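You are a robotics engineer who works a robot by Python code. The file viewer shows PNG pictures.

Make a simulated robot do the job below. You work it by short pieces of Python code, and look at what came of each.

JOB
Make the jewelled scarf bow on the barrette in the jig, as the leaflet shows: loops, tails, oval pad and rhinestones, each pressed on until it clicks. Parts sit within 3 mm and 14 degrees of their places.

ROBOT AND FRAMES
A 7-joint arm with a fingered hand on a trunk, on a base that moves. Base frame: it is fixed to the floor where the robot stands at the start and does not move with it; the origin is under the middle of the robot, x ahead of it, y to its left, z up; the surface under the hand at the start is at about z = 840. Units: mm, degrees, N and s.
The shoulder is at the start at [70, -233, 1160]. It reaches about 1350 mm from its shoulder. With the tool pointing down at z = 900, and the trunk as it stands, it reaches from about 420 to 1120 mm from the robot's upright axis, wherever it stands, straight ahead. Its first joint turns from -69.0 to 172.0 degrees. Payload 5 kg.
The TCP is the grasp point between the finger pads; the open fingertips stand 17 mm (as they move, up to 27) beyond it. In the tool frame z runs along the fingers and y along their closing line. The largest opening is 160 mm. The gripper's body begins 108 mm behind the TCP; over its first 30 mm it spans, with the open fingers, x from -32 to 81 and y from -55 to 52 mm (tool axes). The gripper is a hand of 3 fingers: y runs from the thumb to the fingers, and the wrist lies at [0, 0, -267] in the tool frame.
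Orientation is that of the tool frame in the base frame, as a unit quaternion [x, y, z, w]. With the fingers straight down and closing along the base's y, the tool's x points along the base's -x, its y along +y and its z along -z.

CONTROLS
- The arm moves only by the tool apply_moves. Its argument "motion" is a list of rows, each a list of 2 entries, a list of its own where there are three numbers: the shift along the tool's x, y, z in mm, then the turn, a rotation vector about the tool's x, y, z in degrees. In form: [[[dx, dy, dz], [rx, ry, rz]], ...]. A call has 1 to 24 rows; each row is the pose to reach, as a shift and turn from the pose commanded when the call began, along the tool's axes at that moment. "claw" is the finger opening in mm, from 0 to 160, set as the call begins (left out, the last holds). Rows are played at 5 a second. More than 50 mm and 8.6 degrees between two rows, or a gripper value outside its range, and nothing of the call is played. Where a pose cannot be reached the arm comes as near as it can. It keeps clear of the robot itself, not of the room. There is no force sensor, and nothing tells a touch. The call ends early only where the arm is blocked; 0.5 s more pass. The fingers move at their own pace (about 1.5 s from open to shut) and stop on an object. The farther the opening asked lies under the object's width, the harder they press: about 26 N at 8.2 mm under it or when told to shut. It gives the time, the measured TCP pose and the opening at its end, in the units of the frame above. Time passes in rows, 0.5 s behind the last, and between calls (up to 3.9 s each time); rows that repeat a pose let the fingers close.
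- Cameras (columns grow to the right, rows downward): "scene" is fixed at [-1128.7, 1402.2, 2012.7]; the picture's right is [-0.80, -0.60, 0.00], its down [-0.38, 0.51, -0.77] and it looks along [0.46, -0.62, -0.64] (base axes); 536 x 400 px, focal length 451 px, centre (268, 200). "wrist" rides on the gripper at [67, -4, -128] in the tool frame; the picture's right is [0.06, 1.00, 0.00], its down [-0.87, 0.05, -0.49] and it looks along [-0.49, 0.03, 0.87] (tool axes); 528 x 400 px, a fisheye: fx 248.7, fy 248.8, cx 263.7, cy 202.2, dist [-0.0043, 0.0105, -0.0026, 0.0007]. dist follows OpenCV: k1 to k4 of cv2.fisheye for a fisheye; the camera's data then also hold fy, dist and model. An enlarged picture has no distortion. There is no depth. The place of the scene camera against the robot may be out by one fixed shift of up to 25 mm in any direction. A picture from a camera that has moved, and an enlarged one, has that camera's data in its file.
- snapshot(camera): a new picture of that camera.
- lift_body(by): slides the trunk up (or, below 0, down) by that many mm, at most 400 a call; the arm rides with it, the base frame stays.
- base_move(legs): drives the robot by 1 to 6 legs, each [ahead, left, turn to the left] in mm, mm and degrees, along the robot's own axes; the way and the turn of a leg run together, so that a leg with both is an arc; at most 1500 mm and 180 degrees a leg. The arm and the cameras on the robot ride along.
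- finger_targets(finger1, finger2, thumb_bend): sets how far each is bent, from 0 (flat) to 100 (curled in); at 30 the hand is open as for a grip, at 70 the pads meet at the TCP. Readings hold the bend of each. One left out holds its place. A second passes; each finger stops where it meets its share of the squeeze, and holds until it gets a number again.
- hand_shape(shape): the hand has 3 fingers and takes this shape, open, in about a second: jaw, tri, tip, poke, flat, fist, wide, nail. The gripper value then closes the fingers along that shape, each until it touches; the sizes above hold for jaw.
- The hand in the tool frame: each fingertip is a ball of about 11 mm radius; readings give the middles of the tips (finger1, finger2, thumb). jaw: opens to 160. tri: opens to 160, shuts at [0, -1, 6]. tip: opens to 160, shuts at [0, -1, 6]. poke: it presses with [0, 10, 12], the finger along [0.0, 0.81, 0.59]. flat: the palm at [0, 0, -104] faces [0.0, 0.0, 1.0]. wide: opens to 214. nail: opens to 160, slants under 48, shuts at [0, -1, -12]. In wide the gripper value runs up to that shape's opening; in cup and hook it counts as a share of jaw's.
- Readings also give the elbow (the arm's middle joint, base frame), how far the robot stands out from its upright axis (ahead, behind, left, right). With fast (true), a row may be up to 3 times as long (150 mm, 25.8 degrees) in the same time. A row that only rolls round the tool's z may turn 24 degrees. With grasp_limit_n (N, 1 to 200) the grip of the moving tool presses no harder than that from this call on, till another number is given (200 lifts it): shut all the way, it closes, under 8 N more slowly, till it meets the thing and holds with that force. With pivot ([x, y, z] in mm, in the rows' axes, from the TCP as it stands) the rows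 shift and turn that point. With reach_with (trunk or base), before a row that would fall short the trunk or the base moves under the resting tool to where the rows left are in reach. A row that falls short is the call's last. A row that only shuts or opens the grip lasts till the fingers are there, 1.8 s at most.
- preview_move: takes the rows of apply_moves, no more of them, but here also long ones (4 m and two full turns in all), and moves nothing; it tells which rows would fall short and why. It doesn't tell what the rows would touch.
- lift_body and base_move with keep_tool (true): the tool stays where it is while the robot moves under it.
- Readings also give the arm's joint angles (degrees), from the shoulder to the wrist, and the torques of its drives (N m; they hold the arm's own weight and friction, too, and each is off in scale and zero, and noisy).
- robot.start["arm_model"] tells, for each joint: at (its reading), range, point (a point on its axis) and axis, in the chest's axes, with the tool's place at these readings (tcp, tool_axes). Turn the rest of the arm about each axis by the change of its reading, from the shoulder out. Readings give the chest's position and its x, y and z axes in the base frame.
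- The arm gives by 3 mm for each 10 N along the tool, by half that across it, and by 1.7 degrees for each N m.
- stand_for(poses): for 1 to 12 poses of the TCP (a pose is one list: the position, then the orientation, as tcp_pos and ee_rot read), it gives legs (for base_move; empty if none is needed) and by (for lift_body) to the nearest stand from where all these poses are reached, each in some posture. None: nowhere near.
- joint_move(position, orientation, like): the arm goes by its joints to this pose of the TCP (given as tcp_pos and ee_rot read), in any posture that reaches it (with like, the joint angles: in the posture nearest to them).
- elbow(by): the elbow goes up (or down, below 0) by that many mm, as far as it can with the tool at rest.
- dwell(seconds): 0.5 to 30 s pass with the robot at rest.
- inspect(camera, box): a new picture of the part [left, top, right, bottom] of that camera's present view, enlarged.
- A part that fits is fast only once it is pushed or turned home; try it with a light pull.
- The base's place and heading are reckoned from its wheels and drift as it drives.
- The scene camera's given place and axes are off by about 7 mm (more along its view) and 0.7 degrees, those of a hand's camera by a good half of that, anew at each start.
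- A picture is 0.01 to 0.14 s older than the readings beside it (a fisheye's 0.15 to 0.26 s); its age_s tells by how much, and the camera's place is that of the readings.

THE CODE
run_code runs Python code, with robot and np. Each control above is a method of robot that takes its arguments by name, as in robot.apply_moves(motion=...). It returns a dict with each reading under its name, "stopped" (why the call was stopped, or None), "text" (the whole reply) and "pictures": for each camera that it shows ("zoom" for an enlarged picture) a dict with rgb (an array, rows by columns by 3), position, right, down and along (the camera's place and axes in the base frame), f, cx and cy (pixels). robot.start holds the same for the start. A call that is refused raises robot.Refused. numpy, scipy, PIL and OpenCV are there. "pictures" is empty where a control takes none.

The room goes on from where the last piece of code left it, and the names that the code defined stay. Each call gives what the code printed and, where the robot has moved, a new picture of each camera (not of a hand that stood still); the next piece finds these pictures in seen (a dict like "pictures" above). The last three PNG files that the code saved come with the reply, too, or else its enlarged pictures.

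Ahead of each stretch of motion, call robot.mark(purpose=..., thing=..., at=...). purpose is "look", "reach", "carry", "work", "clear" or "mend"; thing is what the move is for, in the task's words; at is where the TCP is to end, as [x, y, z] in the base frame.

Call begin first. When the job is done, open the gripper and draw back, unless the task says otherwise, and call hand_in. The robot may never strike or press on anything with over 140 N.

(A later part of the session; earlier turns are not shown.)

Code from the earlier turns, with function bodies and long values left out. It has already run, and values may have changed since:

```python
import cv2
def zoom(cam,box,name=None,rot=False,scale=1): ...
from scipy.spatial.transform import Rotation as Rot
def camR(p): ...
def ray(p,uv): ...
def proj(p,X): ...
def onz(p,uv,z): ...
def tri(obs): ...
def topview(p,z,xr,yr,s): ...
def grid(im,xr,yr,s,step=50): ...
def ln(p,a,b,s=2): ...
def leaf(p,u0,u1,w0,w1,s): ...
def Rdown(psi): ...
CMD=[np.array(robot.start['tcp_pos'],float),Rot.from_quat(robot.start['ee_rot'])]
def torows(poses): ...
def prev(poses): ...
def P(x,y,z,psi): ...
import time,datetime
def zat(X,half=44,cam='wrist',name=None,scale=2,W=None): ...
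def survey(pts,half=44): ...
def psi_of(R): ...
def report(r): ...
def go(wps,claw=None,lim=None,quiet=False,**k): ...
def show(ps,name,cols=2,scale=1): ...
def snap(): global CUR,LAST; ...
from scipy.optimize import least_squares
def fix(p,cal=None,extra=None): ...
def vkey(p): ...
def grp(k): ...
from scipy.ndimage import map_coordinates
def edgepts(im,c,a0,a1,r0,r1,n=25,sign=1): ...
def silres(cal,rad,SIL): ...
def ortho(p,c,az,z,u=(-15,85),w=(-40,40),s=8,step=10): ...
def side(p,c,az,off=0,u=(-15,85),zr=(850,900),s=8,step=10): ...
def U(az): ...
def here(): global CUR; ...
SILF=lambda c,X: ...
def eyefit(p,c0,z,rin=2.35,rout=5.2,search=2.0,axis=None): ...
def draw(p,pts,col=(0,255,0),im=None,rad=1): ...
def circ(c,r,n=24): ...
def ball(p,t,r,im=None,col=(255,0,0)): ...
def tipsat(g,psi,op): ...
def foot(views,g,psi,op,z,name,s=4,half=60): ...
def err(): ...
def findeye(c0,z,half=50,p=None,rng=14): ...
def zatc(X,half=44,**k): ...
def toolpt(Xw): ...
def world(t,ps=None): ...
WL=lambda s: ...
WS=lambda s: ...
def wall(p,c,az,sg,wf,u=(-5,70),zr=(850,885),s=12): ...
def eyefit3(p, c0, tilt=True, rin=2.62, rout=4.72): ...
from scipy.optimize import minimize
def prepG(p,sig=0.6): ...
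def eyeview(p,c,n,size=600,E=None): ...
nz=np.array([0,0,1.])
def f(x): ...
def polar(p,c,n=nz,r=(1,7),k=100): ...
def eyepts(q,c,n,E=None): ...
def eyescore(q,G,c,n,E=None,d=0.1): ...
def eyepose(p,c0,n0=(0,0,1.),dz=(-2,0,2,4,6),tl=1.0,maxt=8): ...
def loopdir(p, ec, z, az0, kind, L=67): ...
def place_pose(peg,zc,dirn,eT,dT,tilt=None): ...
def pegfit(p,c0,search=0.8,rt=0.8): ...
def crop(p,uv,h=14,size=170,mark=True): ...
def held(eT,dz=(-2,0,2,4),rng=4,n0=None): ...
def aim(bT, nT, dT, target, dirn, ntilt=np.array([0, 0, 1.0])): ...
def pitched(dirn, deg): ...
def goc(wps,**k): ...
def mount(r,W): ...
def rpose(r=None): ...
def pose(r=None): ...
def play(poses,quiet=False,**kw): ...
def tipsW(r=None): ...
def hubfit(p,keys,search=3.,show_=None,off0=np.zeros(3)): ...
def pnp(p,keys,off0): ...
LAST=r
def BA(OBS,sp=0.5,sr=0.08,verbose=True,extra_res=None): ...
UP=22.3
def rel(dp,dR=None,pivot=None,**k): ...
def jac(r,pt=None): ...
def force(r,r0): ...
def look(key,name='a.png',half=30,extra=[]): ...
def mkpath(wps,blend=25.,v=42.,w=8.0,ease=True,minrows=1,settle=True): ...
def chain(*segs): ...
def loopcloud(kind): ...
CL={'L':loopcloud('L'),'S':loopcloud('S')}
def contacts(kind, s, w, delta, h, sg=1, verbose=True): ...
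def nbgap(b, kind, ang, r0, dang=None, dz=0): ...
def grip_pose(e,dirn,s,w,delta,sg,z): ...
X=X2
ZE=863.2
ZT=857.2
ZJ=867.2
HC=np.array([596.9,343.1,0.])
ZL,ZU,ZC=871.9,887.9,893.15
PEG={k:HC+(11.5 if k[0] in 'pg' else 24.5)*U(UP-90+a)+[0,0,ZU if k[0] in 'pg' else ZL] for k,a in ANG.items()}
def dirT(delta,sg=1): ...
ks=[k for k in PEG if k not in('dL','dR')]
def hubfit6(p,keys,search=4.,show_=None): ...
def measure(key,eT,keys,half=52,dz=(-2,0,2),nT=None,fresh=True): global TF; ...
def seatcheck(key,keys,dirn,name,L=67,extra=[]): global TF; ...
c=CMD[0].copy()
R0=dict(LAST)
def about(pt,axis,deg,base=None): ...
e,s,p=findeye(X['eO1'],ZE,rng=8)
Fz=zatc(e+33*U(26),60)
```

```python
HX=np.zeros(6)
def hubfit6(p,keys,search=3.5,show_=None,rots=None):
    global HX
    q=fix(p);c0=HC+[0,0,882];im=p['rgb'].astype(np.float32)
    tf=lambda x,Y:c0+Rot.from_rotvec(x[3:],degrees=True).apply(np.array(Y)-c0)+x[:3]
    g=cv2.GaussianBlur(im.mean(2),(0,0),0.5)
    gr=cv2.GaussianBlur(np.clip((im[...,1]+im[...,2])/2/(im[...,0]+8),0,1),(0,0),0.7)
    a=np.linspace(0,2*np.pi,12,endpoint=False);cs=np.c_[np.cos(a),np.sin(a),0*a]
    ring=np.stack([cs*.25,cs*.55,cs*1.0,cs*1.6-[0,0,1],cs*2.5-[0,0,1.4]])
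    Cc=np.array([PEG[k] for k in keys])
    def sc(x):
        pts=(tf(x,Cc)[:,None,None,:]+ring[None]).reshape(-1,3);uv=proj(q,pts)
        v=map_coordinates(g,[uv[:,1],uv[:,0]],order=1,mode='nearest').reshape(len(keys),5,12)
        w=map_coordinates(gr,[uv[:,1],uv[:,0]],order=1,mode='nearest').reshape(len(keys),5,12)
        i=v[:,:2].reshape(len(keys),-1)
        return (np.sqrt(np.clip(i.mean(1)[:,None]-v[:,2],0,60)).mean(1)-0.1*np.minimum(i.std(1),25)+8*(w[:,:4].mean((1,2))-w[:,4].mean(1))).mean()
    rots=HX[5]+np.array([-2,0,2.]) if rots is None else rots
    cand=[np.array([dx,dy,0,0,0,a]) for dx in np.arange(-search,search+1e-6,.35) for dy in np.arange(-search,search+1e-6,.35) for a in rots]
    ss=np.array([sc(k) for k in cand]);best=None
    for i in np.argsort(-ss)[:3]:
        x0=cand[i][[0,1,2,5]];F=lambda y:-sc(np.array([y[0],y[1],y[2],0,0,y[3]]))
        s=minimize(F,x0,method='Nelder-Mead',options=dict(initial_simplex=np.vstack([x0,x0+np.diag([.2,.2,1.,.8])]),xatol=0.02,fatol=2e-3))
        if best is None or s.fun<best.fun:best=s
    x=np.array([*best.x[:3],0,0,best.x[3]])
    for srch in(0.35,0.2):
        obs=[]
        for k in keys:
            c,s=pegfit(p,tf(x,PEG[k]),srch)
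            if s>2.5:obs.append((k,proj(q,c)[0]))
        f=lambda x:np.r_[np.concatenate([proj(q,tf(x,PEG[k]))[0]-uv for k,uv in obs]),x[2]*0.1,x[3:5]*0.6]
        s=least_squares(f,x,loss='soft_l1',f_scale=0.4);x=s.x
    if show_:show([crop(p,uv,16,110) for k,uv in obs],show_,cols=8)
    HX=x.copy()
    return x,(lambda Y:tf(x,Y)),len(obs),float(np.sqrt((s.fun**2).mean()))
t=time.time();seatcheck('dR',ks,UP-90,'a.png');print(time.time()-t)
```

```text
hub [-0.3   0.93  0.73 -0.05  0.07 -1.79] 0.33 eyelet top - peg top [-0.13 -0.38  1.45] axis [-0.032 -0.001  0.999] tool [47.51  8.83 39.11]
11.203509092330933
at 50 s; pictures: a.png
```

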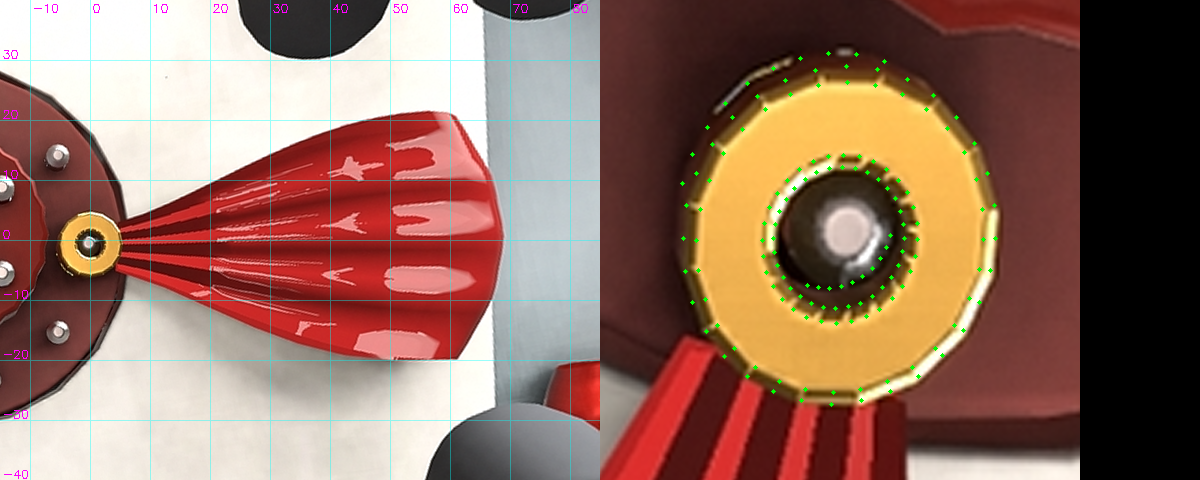

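```python
robot.mark(purpose='work',thing='second dark red loop',at=[620,276,892])
r=go([(CMD[0]-[0,0,26],CMD[1])],v=12,settle=False,quiet=True)
r=play([tuple(CMD)],claw=0,grasp_limit_n=10);R0=dict(LAST)
seatcheck('dR',ks,UP-90,'b.png')
c=CMD[0].copy()
r=play([(c+[0,0,z],CMD[1]) for z in (2,4,5.5,5.5)]);print(force(LAST,R0))
seatcheck('dR',ks,UP-90,'a.png',extra=[zoom('scene',[100,118,140,152]),zatc(HC+[0,0,880],60)])
```

```text
t 52.0 tcp [620.  275.9 888.2] psi 120.2 err [-2.7  2.2  1.3] rot err [-0.11  0.19  0.2 ] w 32.9 stop None
  tips [[14.7, 24.1, 6.3], [-15.0, 27.9, 5.6], [-0.2, -28.2, 4.3]] bend [63.0, 61.0, 62.0]
  q [112.7, -6.5, -104.5, 96.1, -71.9, 19.2, 162.6] tq [44.05, 8.11, 15.95, -5.27, -0.45, 0.28, 0.14]
hub [-0.57  0.62  0.53  0.04  0.06 -1.89] 0.23 eyelet top - peg top [ 0.1  -0.5   0.26] axis [-0.02   0.028  0.999] tool [46.1   8.97 15.37]
t 53.3 tcp [620.3 275.2 895.6] psi 120.2 err [-2.4  1.5  3.2] rot err [-0.11  0.19  0.2 ] w 27.2 stop None
  tips [[14.9, 20.9, 5.4], [-15.5, 23.8, 6.2], [0.3, -25.2, 3.4]] bend [65.0, 63.0, 63.0]
  q [113.6, -6.5, -104.8, 96.2, -71.3, 20.0, 162.7] tq [43.3, 7.65, 13.97, -5.61, -0.26, 0.01, 0.07]
[-1.2 -0.6  2.8]
hub [-0.81 -1.21  0.05  0.02 -0.03 -0.93] 0.33 eyelet top - peg top [1.31 0.82 8.81] axis [ 0.135 -0.005  0.991] tool [45.96 11.24 13.58]
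at 53 s; pictures: scene, wrist, b.png, a.png
```

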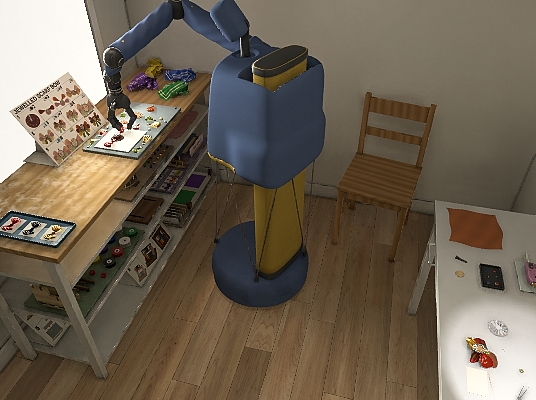

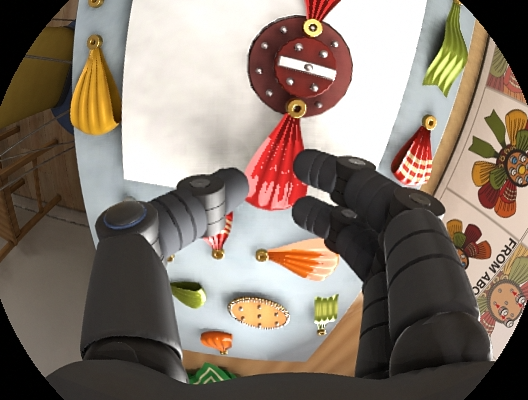

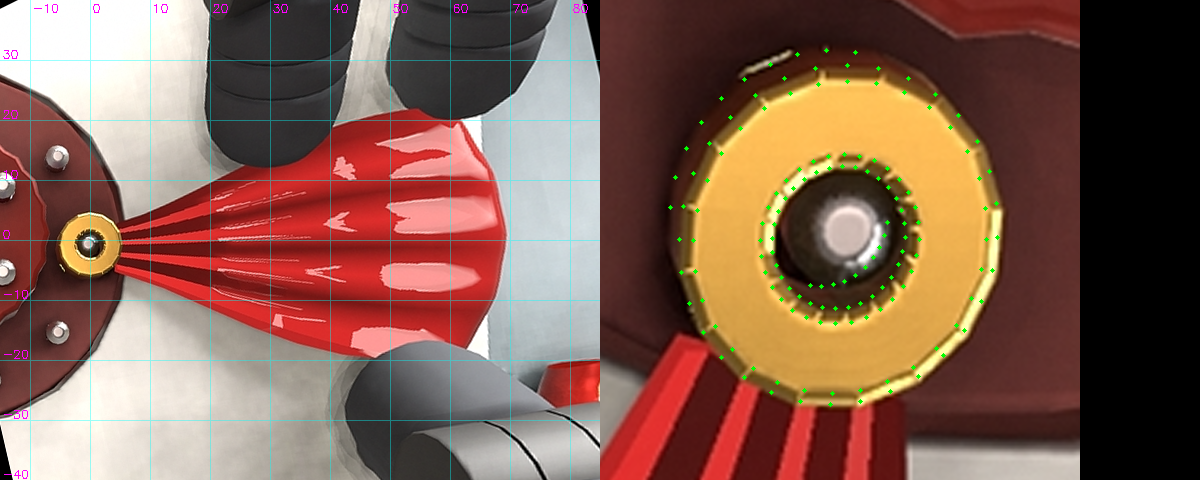

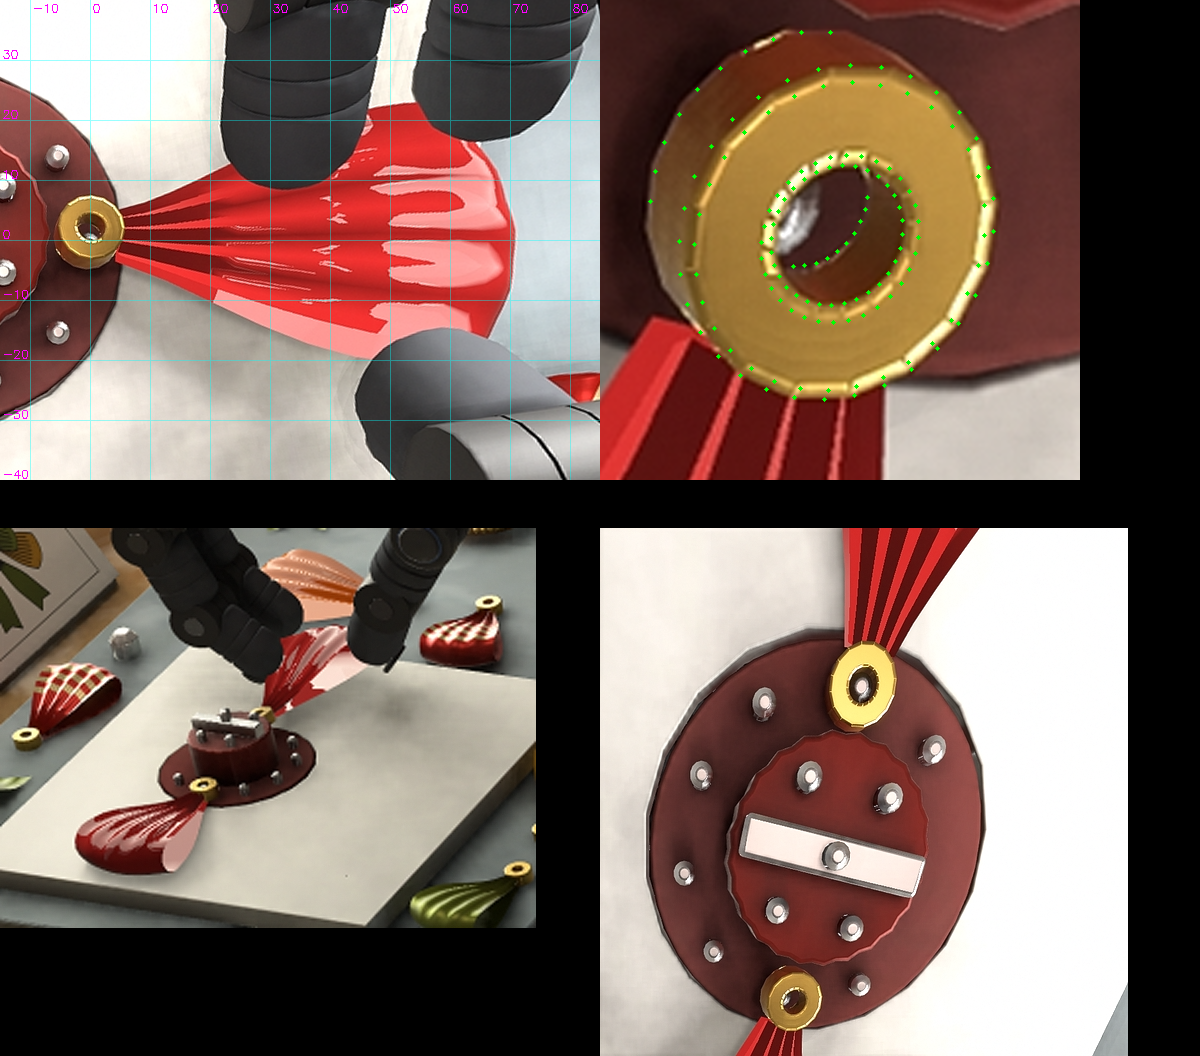

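```python
eT,nT,sc,iv=held(np.array([45.96,11.24,13.58]),n0=pose()[1].inv().apply([.135,0,.99]));print(eT,pose()[1].apply(nT),sc)
dirn=UP-90+HX[5];dT=pose()[1].inv().apply(U(dirn-0.5))
nW=pitched(dirn,3.5)+0.03*U(dirn+90);nW/=np.linalg.norm(nW)
tp=aim(eT-6*nT,nT,dT,TF(PEG['dR'])+[0,0,4],dirn,nW)
robot.mark(purpose='mend',thing='second dark red loop',at=[float(a) for a in tp[0]-[0,0,9]])
r=goc([(tp[0]+[0,0,8],tp[1]),tp],v=5,w=3,blend=2)
x,eT,nT2,d,Hi,iv=measure('dR',eT,ks,nT=nT)
Fz=zatc(world(eT)+30*U(dirn),80)
show([ortho(Fz,world(eT),UP-90+HX[5],world(eT)[2]+4,s=6),iv],'a.png');print([np.round(t,1) for t in tipsW()])
```

```text
[45.90984439 11.2945515  13.91023022] [ 0.15315211 -0.00383805  0.98734731] 19.066909790039062
t 54.8 tcp [617.1 276.6 899.9] psi 121.1 err [-2.6  1.8  1.1] rot err [ 0.02 -0.08 -0.06] w 26.0 stop None
  tips [[14.9, 20.9, 5.4], [-15.5, 23.8, 6.2], [-0.1, -23.5, 3.5]] bend [65.0, 63.0, 63.0]
  q [119.5, -10.9, -108.2, 98.9, -70.5, 17.1, 166.7] tq [42.49, 9.7, 14.42, -8.35, -0.57, -0.02, 0.26]
hub [ 0.46 -0.5  -0.48 -0.07  0.1  -0.91] 11 0.24 | eT [45.82 11.1  13.99] n(world) [0.038 0.104 0.993] 18.3 | eyelet bottom - peg top [-0.9  -1.12  2.91]
[array([628. , 299. , 894.8]), array([646.1, 274.8, 899.3]), array([597.9, 263. , 894.8])]
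at 55 s; pictures: scene, wrist, a.png
```

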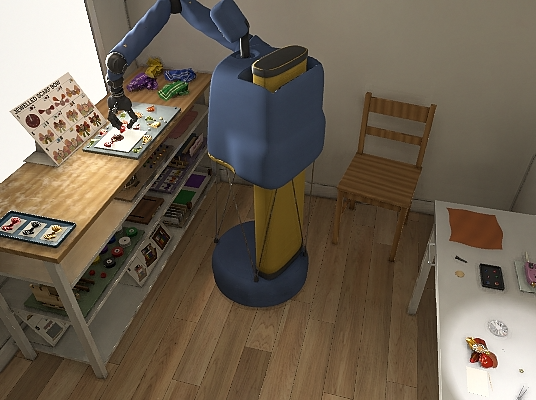

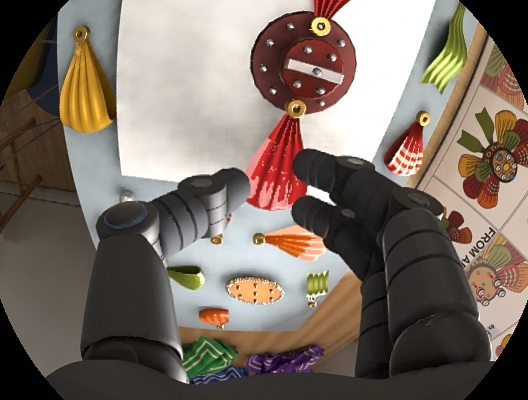

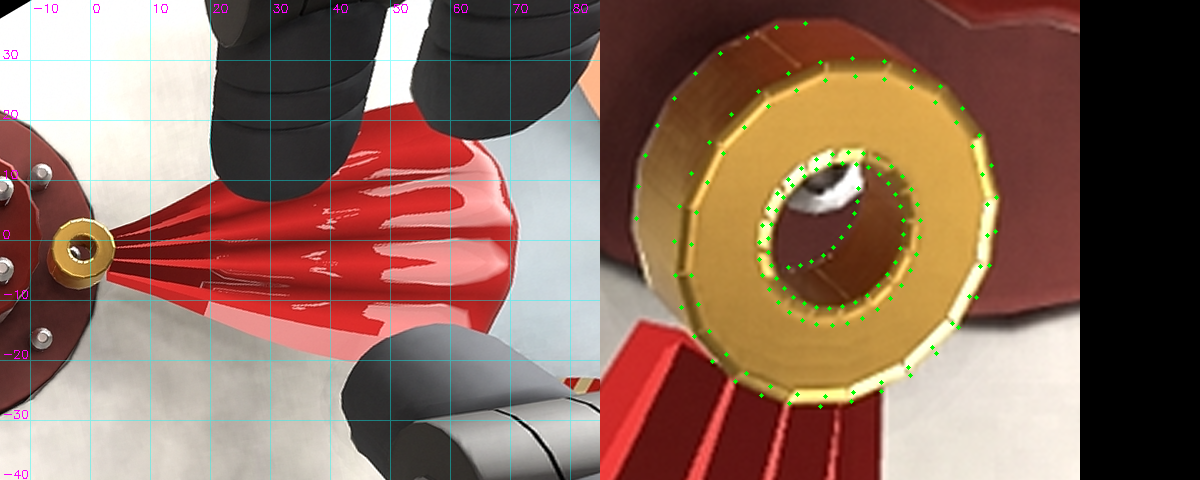

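```python
R0=dict(LAST)
b=about(world(eT-6*nT),nz,-2);c=b[0]-[d[0],d[1],0]
r=play([(c-[0,0,z],b[1]) for z in (0.3,1.2,3,5,7,8.5,d[2]+4.7+2.5,d[2]+4.7+2.5)]);print(force(LAST,R0))
seatcheck('dR',ks,UP-90,'a.png')
```

```text
t 56.5 tcp [617.7 277.3 892. ] psi 119.1 err [-1.4  1.8  3.3] rot err [-0.19  0.17 -0.02] w 27.2 stop None
  tips [[15.4, 20.4, 4.2], [-14.6, 23.2, 6.8], [0.5, -25.8, 5.0]] bend [65.0, 64.0, 63.0]
  q [118.5, -11.2, -108.4, 98.5, -70.7, 16.5, 168.5] tq [39.37, 9.95, 11.77, -6.37, -0.56, -0.03, 0.11]
[-1.   0.8  6.2]
hub [-0.51 -0.06 -0.93  0.05 -0.01 -1.27] 0.24 eyelet top - peg top [0.45 0.3  2.04] axis [0.063 0.046 0.997] tool [45.67 10.2  12.66]
at 57 s; pictures: scene, wrist, a.png
```

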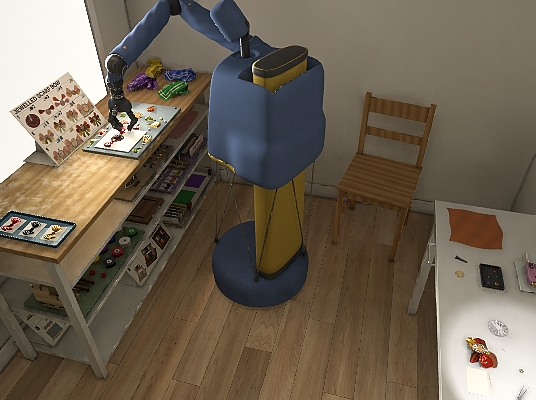

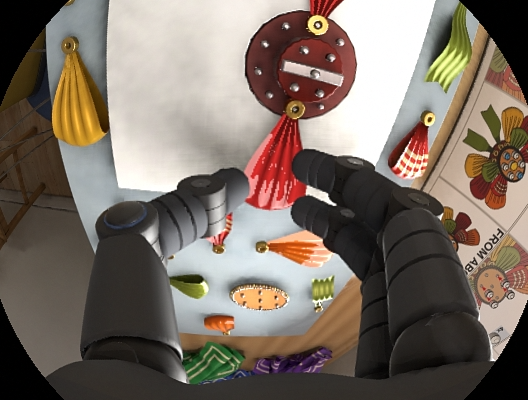

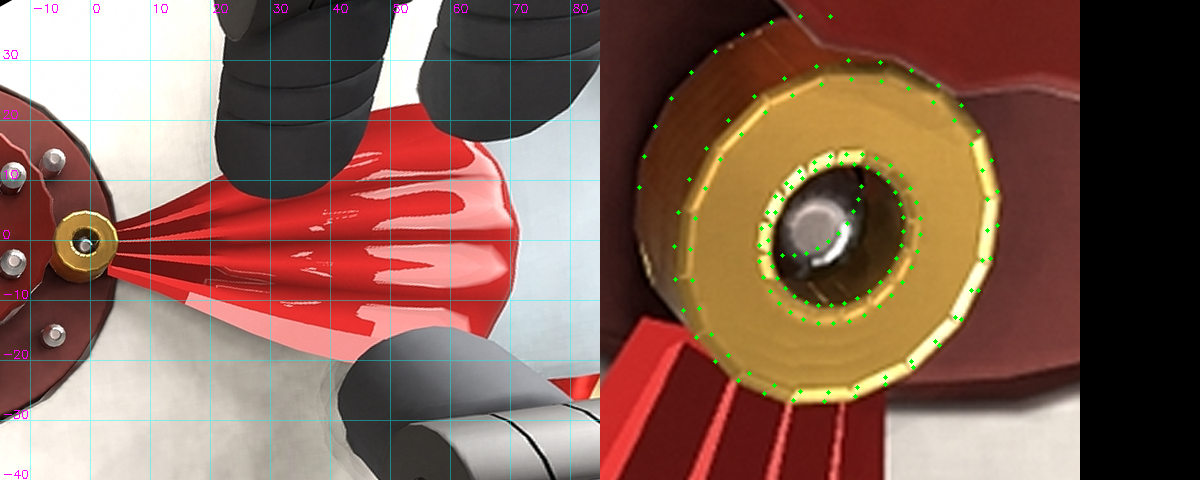

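```python
n_=np.array([0.058,0.052,0.997]);ax=np.cross(n_,nz);ang=np.degrees(np.arcsin(np.linalg.norm(ax)));ax/=np.linalg.norm(ax)
pv=TF(PEG['dR'])-[0,0,3]
rows=[about(pv,ax,ang*f) for f in(0.3,0.65,0.95,1,1)]
rows=[(p-[0,0,z],R) for (p,R),z in zip(rows,(0.3,.6,1,1,1))]
r=play(rows);print(force(LAST,R0))
seatcheck('dR',ks,UP-90,'a.png')
```

```text
t 57.6 tcp [615.5 275.7 891. ] psi 118.3 err [-2.2  1.4  4.9] rot err [-0.07 -0.06 -0.03] w 27.8 stop None
  tips [[14.6, 20.9, 6.4], [-14.6, 23.2, 6.8], [0.3, -24.2, 3.7]] bend [65.0, 64.0, 63.0]
  q [118.8, -10.0, -108.3, 102.2, -68.8, 11.4, 172.2] tq [37.62, 9.03, 12.23, -3.89, 0.2, 0.58, 0.01]
[ 1.4 -0.3  8.3]
hub [-1.22 -1.21 -0.95 -0.03 -0.05 -1.41] 0.3 eyelet top - peg top [0.51 0.02 1.57] axis [0.021 0.048 0.999] tool [45.69 10.12 12.63]
at 58 s; pictures: scene, wrist, a.png
```

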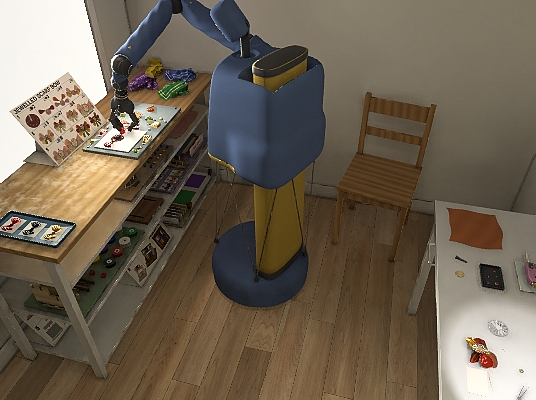

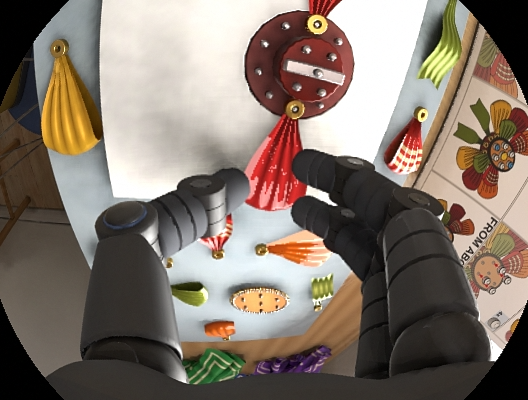

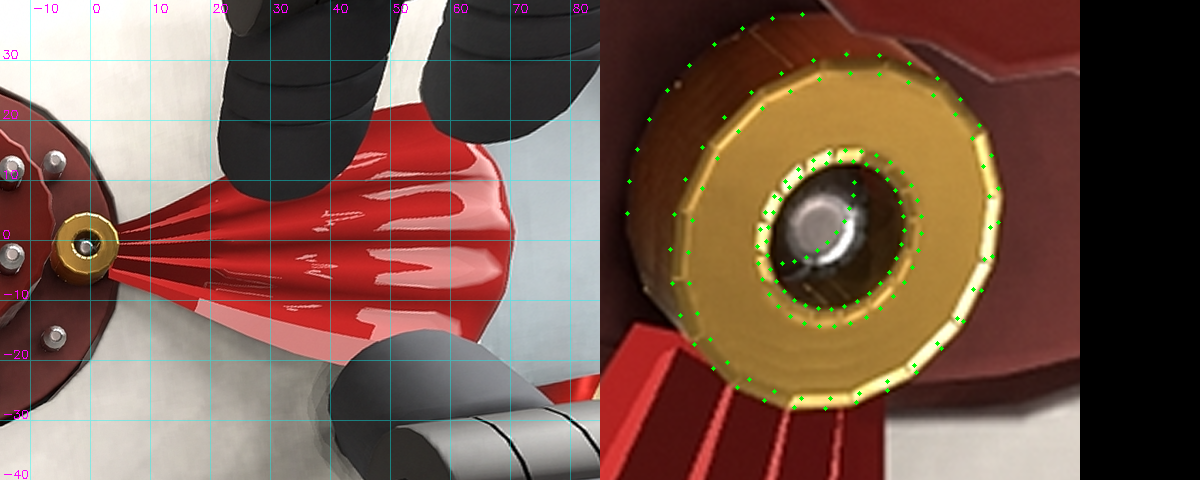

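```python
robot.mark(purpose='work',thing='second dark red loop',at=[616,276,894])
c=CMD[0].copy()
r=play([(c+[0,0,z],CMD[1]) for z in (2.5,5,7,7)]);print(force(LAST,R0))
seatcheck('dR',ks,UP-90,'a.png',extra=[zoom('scene',[100,118,140,152]),zatc(HC+[0,0,880],60)])
```

```text
t 58.5 tcp [615.9 275.5 894.5] psi 118.2 err [-1.8  1.2  1.4] rot err [ 0.14 -0.18  0.05] w 27.6 stop None
  tips [[14.6, 19.6, 5.6], [-14.6, 24.4, 5.4], [0.3, -24.2, 3.7]] bend [65.0, 64.0, 63.0]
  q [119.1, -9.9, -108.0, 102.1, -69.1, 11.9, 171.9] tq [42.68, 8.79, 14.27, -7.7, -0.72, -0.08, -0.14]
[0.  0.3 0.2]
hub [ 0.27 -0.94  3.61 -1.77  1.14 -1.55] 0.34 eyelet top - peg top [ 0.64 -0.13  0.87] axis [-0.008  0.095  0.995] tool [45.64 10.18 14.32]
at 59 s; pictures: scene, wrist, a.png
```

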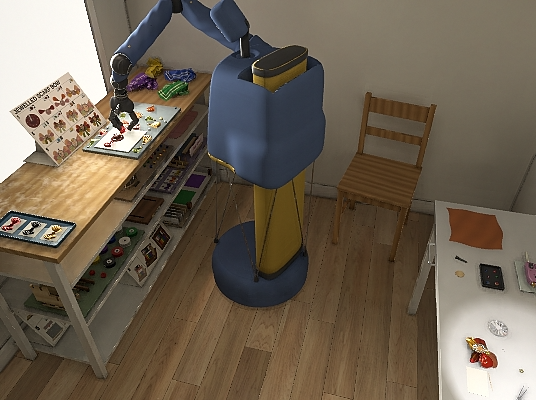

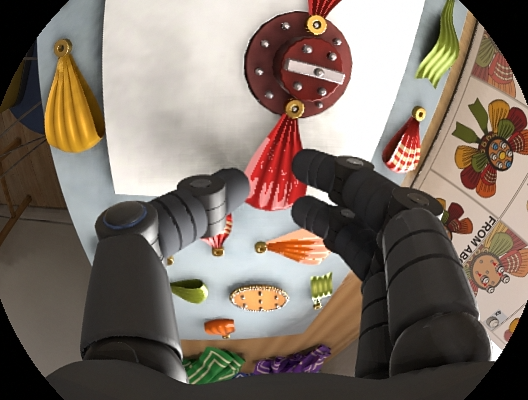

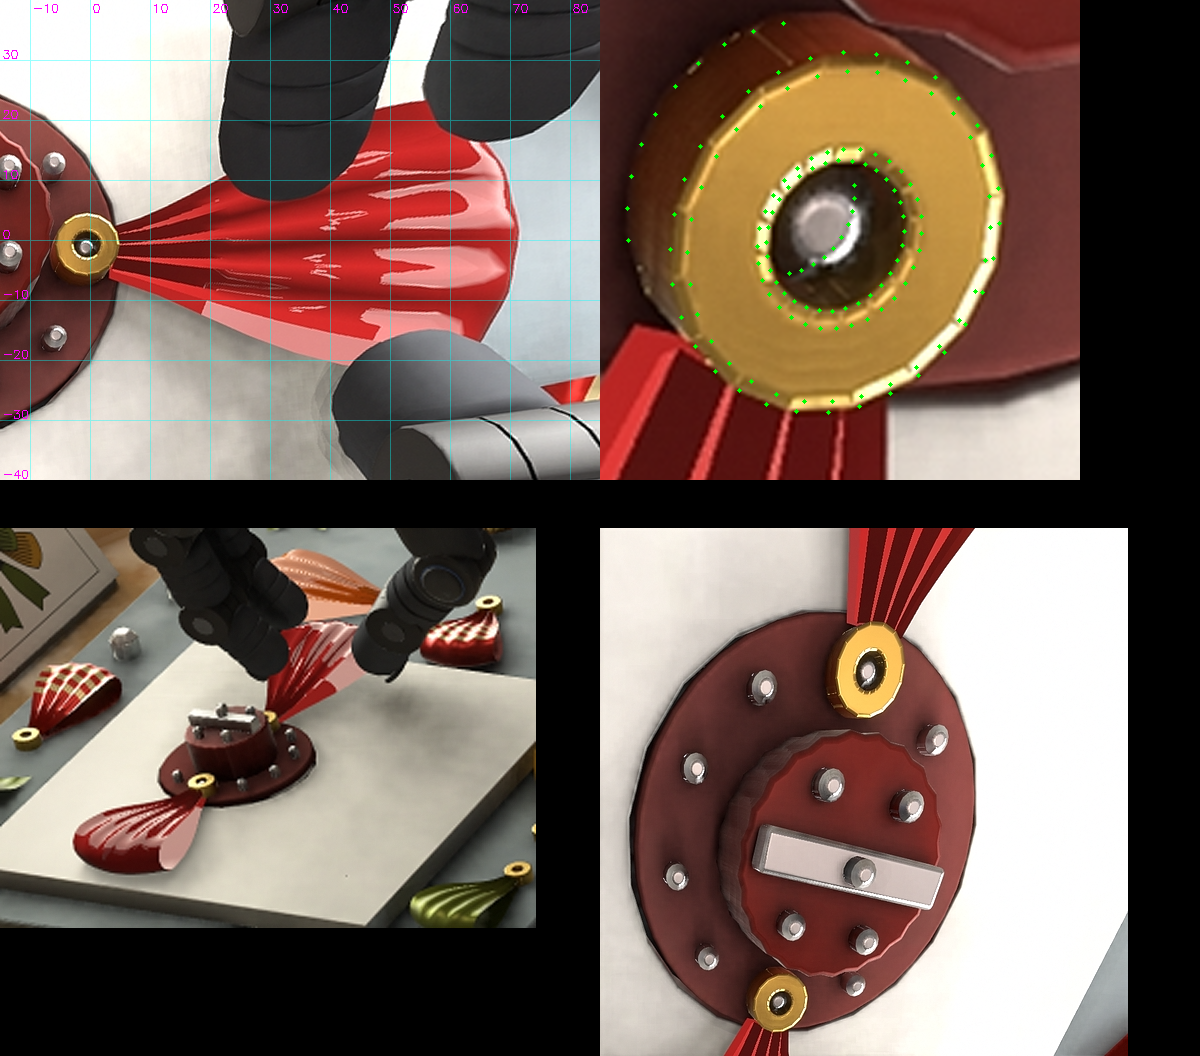

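```python
def outline(kind):
    if kind=='L':
        s=np.linspace(9,59,26);w=1.02*WL(s);z=np.interp(s,[0,10,20,30,40,50,56],[2.5,4,6.5,10,12.7,14.3,14.3])*0.7;t=np.linspace(-.9,.9,13);se=68.3-7.8*t*t;we=20.7*t;ze=9
    elif kind=='S':
        s=np.linspace(9,43,20);w=1.02*WS(s);z=np.interp(s,[0,10,20,30,38],[2.5,4.7,8.5,11.7,12.8])*0.7;t=np.linspace(-.9,.9,11);se=51-6.5*t*t;we=16.6*t;ze=8
    else:
        s=np.linspace(9,77,30);w=np.interp(s,[5,15,25,35,45,78],[3.5,4.5,7.5,11,13,13]);z=np.interp(s,[5,20,30,45,60,70,78],[2,2,7,14,7,2,1]);t=np.linspace(-.9,.9,8);se=74+5*np.abs(t);we=13*t;ze=1
    pts=np.r_[np.c_[s,w,z],np.c_[s,-w,z],np.c_[se,we,0*se+ze]]
    nr=np.r_[np.tile([-.2,1,0],(len(s),1)),np.tile([-.2,-1,0],(len(s),1)),np.tile([1,0,0],(len(se),1))]
    return pts,nr
def dirfit(p,ec,az0,kind,n=None,rng=14):
    n=nz if n is None else n
    q=fix(p);G=prepG(p,0.8);pts,nr=outline(kind);Q=Rot.align_vectors([n],[nz])[0];sc=[];azs=az0+np.arange(-rng,rng+.01,0.25)
    def W(az):R=Q*Rot.from_euler('z',az,degrees=True);return ec-6*n+R.apply(pts),R.apply(nr)
    for az in azs:
        Pw,N=W(az);a=proj(q,Pw+N*1.2);b=proj(q,Pw-N*1.2)
        df=np.array([map_coordinates(g,[a[:,1],a[:,0]],order=1,mode='nearest')-map_coordinates(g,[b[:,1],b[:,0]],order=1,mode='nearest') for g in G])
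        sc.append(np.minimum(np.linalg.norm(df-0.6*df.mean(0),axis=0),35).mean())
    sc=np.convolve(sc,np.ones(5)/5,'same');m=sc>sc.max()-0.04*(sc.max()-sc.min());az=float(azs[m].mean())
    return az,draw(p,W(az)[0],rad=1.3)
def spot(e0,az0,kind,rng=12):
    e,s,p=findeye(e0,ZE,rng=rng);Fz=zatc(e+(30 if kind!='S' else 22)*U(az0),78)
    az,im=dirfit(Fz,e,az0,kind);print('eyelet',np.round(e,2),round(s,1),'dir %.1f'%az);return e,az,Fz,im
def footim(p,gp,op,z=None,s=4,half=62):
    g,R=gp;xr=(g[0]-half,g[0]+half);yr=(g[1]-half,g[1]+half)
    im=topview(fix(p),z or ZT+8,xr,yr,s)
    for t,rr in zip(([15,op/2+11,6],[-15,op/2+11,6],[0,-op/2-12,5]),(11,11,11.7)):
        t=g+R.apply(t);cv2.circle(im,(int((yr[1]-t[1])*s),int((xr[1]-t[0])*s)),int(rr*s),(255,0,255),1)
    return im
c=CMD[0].copy()
r=play([(c-[0,0,z],CMD[1]) for z in (2.5,4.5,4.5)],quiet=True)
robot.mark(purpose='clear',thing='second dark red loop',at=[616,276,920])
gp=grip_pose(np.array([660.4,205.7,0]),24.5,48.5,-0.5,7,1,905)
p_,R_=pose();e_=p_-CMD[0]
rows=[(CMD[0]+[0,0,z],CMD[1]) for z in (0.3,1.5)]
r=play(rows,claw=50,quiet=True)
robot.mark(purpose='reach',thing='orange loop',at=[float(gp[0][0]),float(gp[0][1]),877])
r=goc([(p_+[0,0,28],R_),(gp[0]+[-15,8,14],Rdown(195)),gp],blend=20)
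e,az,Fz,im=spot(np.array([660.4,205.7,ZE]),24.5,'L')
gp=grip_pose(e,az,48.5,-0.5,7,1,875)
show([im,footim(zoom('wrist',[150,60,400,300]),gp,49)],'a.png')
```

```text
t 64.9 tcp [704.  225.3 903.9] psi -148.9 err [-2.   2.1  2.4] rot err [-0.05  0.12  0.28] w 49.6 stop None
  tips [[14.9, 34.6, 5.2], [-15.3, 34.4, 7.1], [0.6, -38.2, 5.0]] bend [58.0, 58.0, 58.0]
  q [124.4, -6.1, -122.8, 92.9, -51.3, 32.4, 69.2] tq [45.13, 8.63, 11.76, -11.41, -0.3, 0.07, 0.21]
eyelet [660.1 206.  863.2] 17.3 dir 30.5
at 65 s; pictures: scene, wrist, a.png
```

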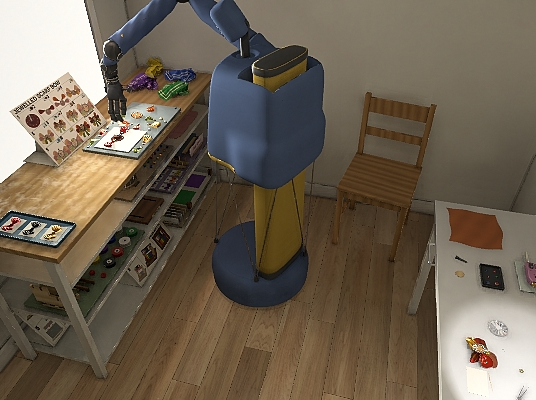

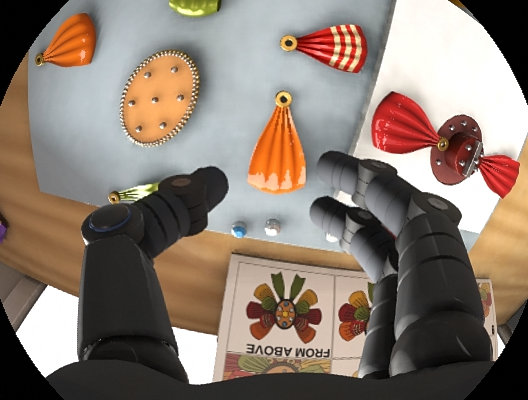

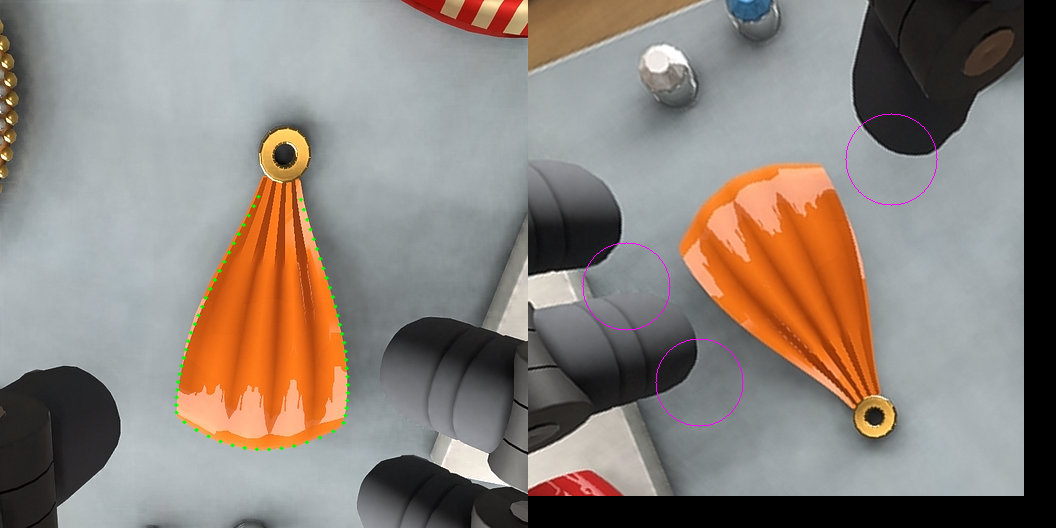

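```python
print(X['jig1'],X['jig2'])
def jigdist(pt):
    d=np.array(pt)-X['jig1'];return d@U(UP-90),d@U(UP)
for op,w_ in((49,-0.5),(44,-1.5)):
    gp=grip_pose(e,az,48.5,w_,6,1,875)
    print(op,[np.round(jigdist(gp[0]+gp[1].apply(t)),1) for t in([15,op/2+11,6],[-15,op/2+11,6])])
def descend(gp,op=None,v=9,pre=12):
    global R0
    R0=dict(LAST)
    r=goc([(gp[0]+[0,0,pre+10],gp[1]),gp],claw=op,v=v,w=5,blend=6);print('  force',force(LAST,R0),'pose',np.round(pose()[0],1),'aim',np.round(gp[0],1))
gp=grip_pose(e,az,48.5,-1.5,6,1,875.0)
descend(gp,44)
e,s,p=findeye(e,ZE,rng=4);eT0=toolpt(e);print(eT0)
F0=zoom('wrist',[190,90,370,270]);show([F0],'a.png')
```

```text
[697.6171641  281.98672393 867.26560947] [626.15120522 457.50165978 867.26560947]
49 [array([ 18.9, -38.7]), array([11.6, -9.6])]
44 [array([ 22.3, -38. ]), array([15. , -8.9])]
t 66.1 tcp [701.8 227.6 877.2] psi -143.6 err [-2.3  1.2  4.3] rot err [-0.09 -0.12  0.34] w 45.4 stop None
  tips [[14.8, 32.2, 6.6], [-14.6, 32.0, 6.1], [-0.5, -34.7, 5.1]] bend [59.0, 59.0, 59.0]
  q [123.0, -7.1, -123.9, 93.2, -50.0, 30.2, 64.9] tq [42.99, 9.24, 11.69, -8.52, -0.58, 0.44, 0.1]
  force [1.6 1.3 2.3] pose [702.8 227.5 876.2] aim [702.7 229.3 875. ]
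[49.12592863  6.5523663  12.93715991]
at 66 s; pictures: scene, wrist, a.png
```

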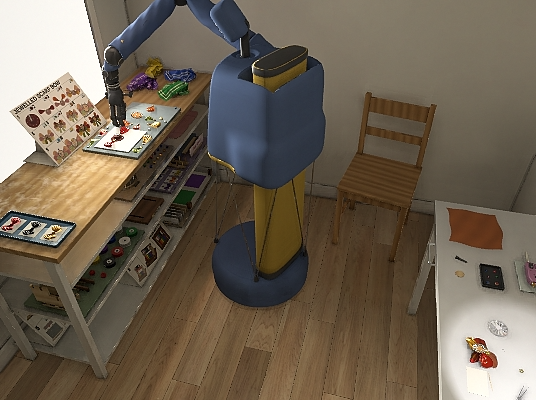

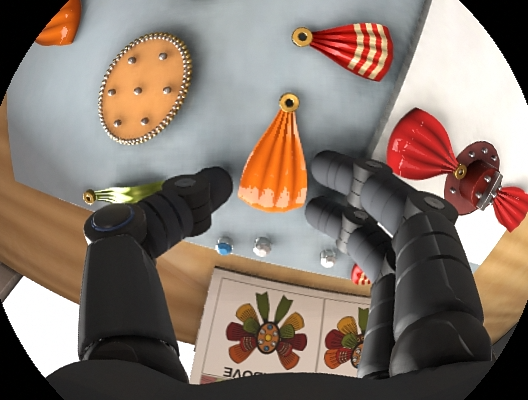

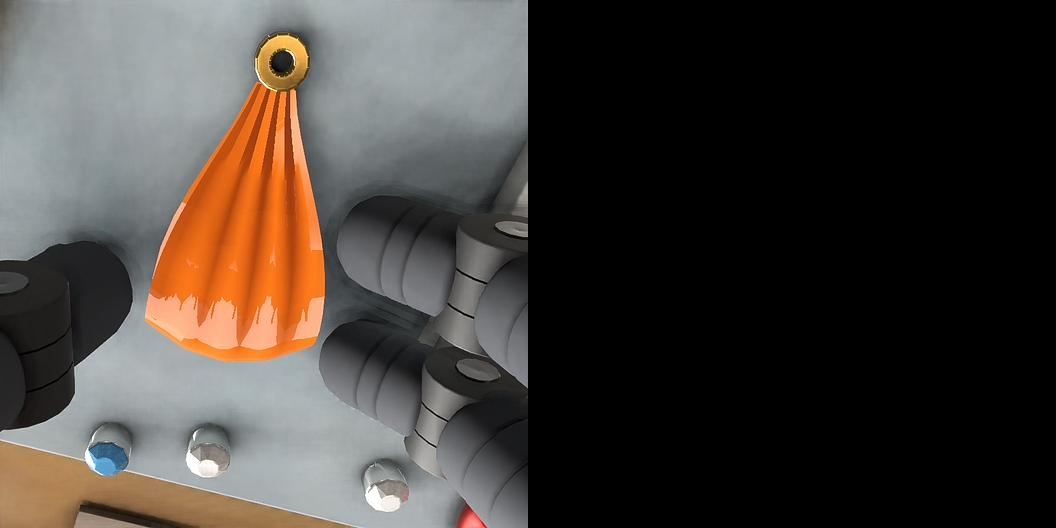

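```python
def closelift(eT0,kind,az,lim=10,h=25,thing='',at=None):
    r=play([tuple(CMD)],claw=0,grasp_limit_n=lim)
    F1=zoom('wrist',[190,80,370,260])
    robot.mark(purpose='carry',thing=thing,at=[float(a) for a in at])
    r=play([(CMD[0]+[0,0,z*h/25],CMD[1]) for z in(4,10,17,23,25,25.1)])
    F2=zoom('wrist',[190,80,370,260])
    eT,nT,sc,iv=held(eT0,dz=(-2,0,2,4,6));Rr=pose()[1]
    a,im=dirfit(F2,world(eT),az,kind,n=Rr.apply(nT));dT=Rr.inv().apply(U(a))
    print('eT',np.round(eT,2),'nT',np.round(nT,3),round(sc,1),'dir %.1f'%a,'delta %.1f'%((psi_of(Rr)-180-a+180)%360-180))
    show([F1,im,iv],'a.png',cols=3);return eT,nT,dT
eT,nT,dT=closelift(eT0,'L',az,thing='orange loop',at=PEG['oR']+48*U(UP-52)+[0,0,25])
```

```text
t 66.8 tcp [702.4 227.4 877.8] psi -143.5 err [-1.7  1.   4.9] rot err [-0.02  0.02  0.23] w 35.1 stop None
  tips [[14.9, 27.5, 5.9], [-15.3, 28.6, 5.8], [-0.1, -29.7, 5.2]] bend [62.0, 61.0, 61.0]
  q [123.1, -7.2, -124.0, 93.2, -50.1, 30.2, 64.9] tq [42.92, 7.96, 10.95, -8.52, 0.0, 0.53, 0.16]
t 68.5 tcp [702.3 227.5 899.9] psi -143.5 err [-1.8  1.1  1.9] rot err [-0.05  0.13  0.23] w 33.6 stop None
  tips [[15.4, 26.2, 5.8], [-14.7, 28.3, 6.3], [0.5, -28.6, 5.3]] bend [62.0, 61.0, 62.0]
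  q [124.8, -6.9, -123.5, 93.3, -50.3, 32.0, 64.8] tq [46.15, 10.64, 11.74, -10.19, -0.31, 0.13, 0.19]
eT [48.59  6.02 13.8 ] nT [ 0.034  0.014 -0.999] 19.8 dir 30.8 delta 5.7
at 69 s; pictures: scene, wrist, a.png
```

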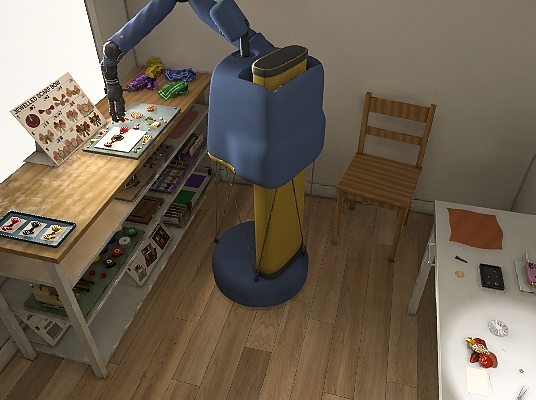

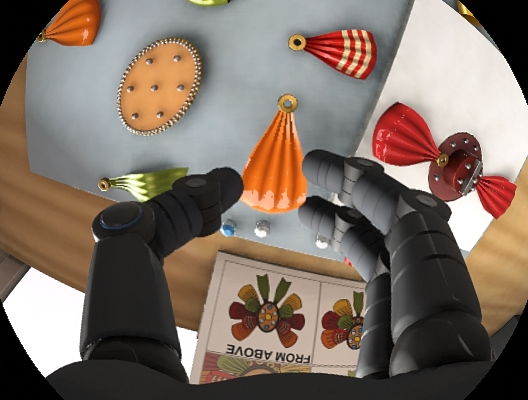

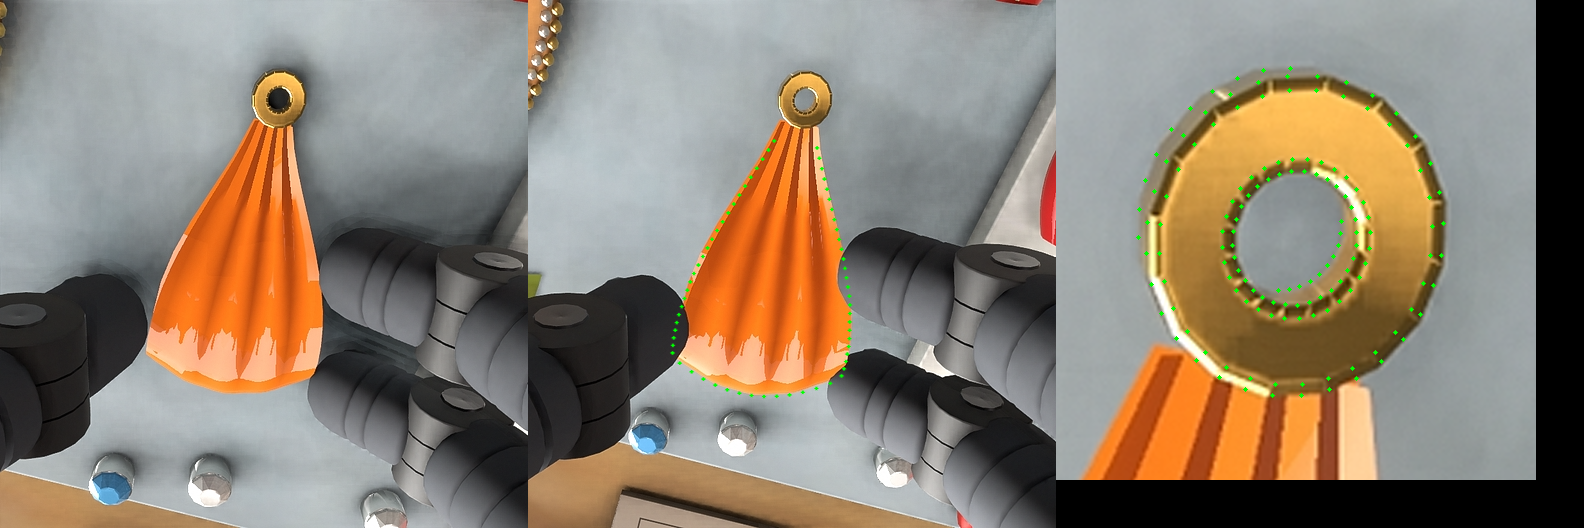

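```python
from scipy.spatial import cKDTree
def tailcloud():
    pts=[]
    for s in np.linspace(5,78,74):
        w=np.interp(s,[5,15,25,35,45,78],[3.5,4.5,7.5,11,13,13]);z=np.interp(s,[5,20,30,45,60,70,78],[3,3,8,15,8,3,2])
        for t in np.linspace(-1,1,15):pts+=[[s,t*w,z],[s,t*w,z/2],[s,t*w,0]]
    a=np.linspace(0,6.28,24);pts+=[[5.5*np.cos(x),5.5*np.sin(x),z] for x in a for z in(0,3,6)]
    return np.array(pts)
CL['T']=tailcloud()
DIR={'dR':0,'oR':38,'yR':-38,'tR':-72,'dL':180,'oL':142,'yL':218,'tL':252,'pR':20,'gR':-20,'pL':160,'gL':200}
KIND={k:('T' if k[0]=='t' else 'S' if k[0] in 'pg' else 'L') for k in DIR}
PLACED={'dR':1.0,'dL':0.0}
def slotdir(k):return UP-90+DIR[k]+HX[5]
def hubcloud():
    pts=[]
    for r_ in np.arange(0,17.6,1.5):
        for a in np.linspace(0,360,int(6+r_*4),endpoint=False):pts.append(HC+r_*U(a)+[0,0,ZU-4.7])
    for a in np.arange(0,360,5):
        for z in np.arange(ZJ,ZU-4.7,2):pts.append(HC+17.3*U(a)+[0,0,z])
    for u in np.arange(-16,16.1,1):
        for v in(-3,0,3):pts.append(HC+u*U(UP)+v*U(UP+90)+[0,0,ZC-4.7])
    return np.array(pts)
HUBC=hubcloud()
def scenecloud(skip=()):
    out=[TF(HUBC)]
    for k in PEG:
        if k not in skip:out+=[TF(circ(PEG[k]-[0,0,z],r_,8)) for z,r_ in((0,.8),(1.3,2),(3,2))]
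    for k,yo in PLACED.items():
        if k not in skip:out.append(TF(PEG[k])-[0,0,4.7]+Rot.from_euler('z',slotdir(k)+yo,degrees=True).apply(CL[KIND[k]]))
    return np.vstack(out)
def fingerclear(ps,tips=None,extra=0.,tree=None,skip=()):
    tips=LAST['fingertips'] if tips is None else tips;tree=tree or cKDTree(scenecloud(skip));out=[]
    for t,rr,sd in zip(tips,(11,11,11.7),(1,1,-1)):
        t=np.array(t)+[0,sd*extra,0]
        sp=np.array([t+np.array([0,sd*np.sin(.7),-np.cos(.7)])*u for u in(0,10,20)])
        nl=np.array([t+[x,sd*(4.5+u*np.sin(.7)),13.3-u*np.cos(.7)] for x in(-6,-3,0,3,6) for u in(0,3,6,9,12)])
        Ws=ps[0]+ps[1].apply(sp);Wn=ps[0]+ps[1].apply(nl)
        out.append(min((tree.query(Ws)[0]-rr).min(),tree.query(Wn)[0].min(),Wn[:,2].min()-ZJ))
    return np.round(out,1)
def tilted(dirn,pitch,roll):
    # outer end raised by pitch, left side raised by roll
    n=nz-np.tan(np.radians(pitch))*U(dirn)-np.tan(np.radians(roll))*U(dirn+90);return n/np.linalg.norm(n)
TF=lambda Y:HC+[0,0,882]+Rot.from_rotvec([0,0,-1.4],degrees=True).apply(np.array(Y)-HC-[0,0,882]);HX[5]=-1.4
nT=np.array([0.015,0.005,-1.]);nT/=np.linalg.norm(nT)
tree=cKDTree(scenecloud())
for yo in(0,2):
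  for pi,ro in[(8,-4),(10,-5),(11,-6),(12,-7),(13,0),(15,0)]:
    dn=slotdir('oR')+yo;ps=aim(eT-6*nT,nT,dT,TF(PEG['oR'])-[0,0,2.3],dn,tilted(dn,pi,ro))
    print(yo,pi,ro,fingerclear(ps,tree=tree),fingerclear(ps,extra=4,tree=tree))
```

```text
0 8 -4 [ 4.3  7.1 -0.8] [ 4.   6.8 -1.1]
0 10 -5 [4.7 8.4 0.4] [4.3 8.  0.4]
0 11 -6 [4.6 8.8 0.3] [4.1 8.3 0.3]
0 12 -7 [4.5 9.1 1.5] [4.  8.5 1.4]
0 13 0 [ 8.3 14.1  0.5] [ 8.3 14.   0.4]
0 15 0 [ 9.2 15.9  0.5] [ 9.1 15.9  0.5]
2 8 -4 [ 4.3  7.1 -0.4] [ 4.   6.8 -0.7]
2 10 -5 [4.7 8.4 0.6] [4.3 8.  0.6]
2 11 -6 [4.6 8.8 0.3] [4.1 8.3 0.3]
2 12 -7 [4.5 9.1 1.6] [4.  8.5 1.6]
2 13 0 [ 8.3 14.1  0.4] [ 8.3 14.   0.3]
2 15 0 [ 9.2 15.9  0.5] [ 9.1 15.9  0.4]
at 69 s; pictures: none, as the robot has not moved
```

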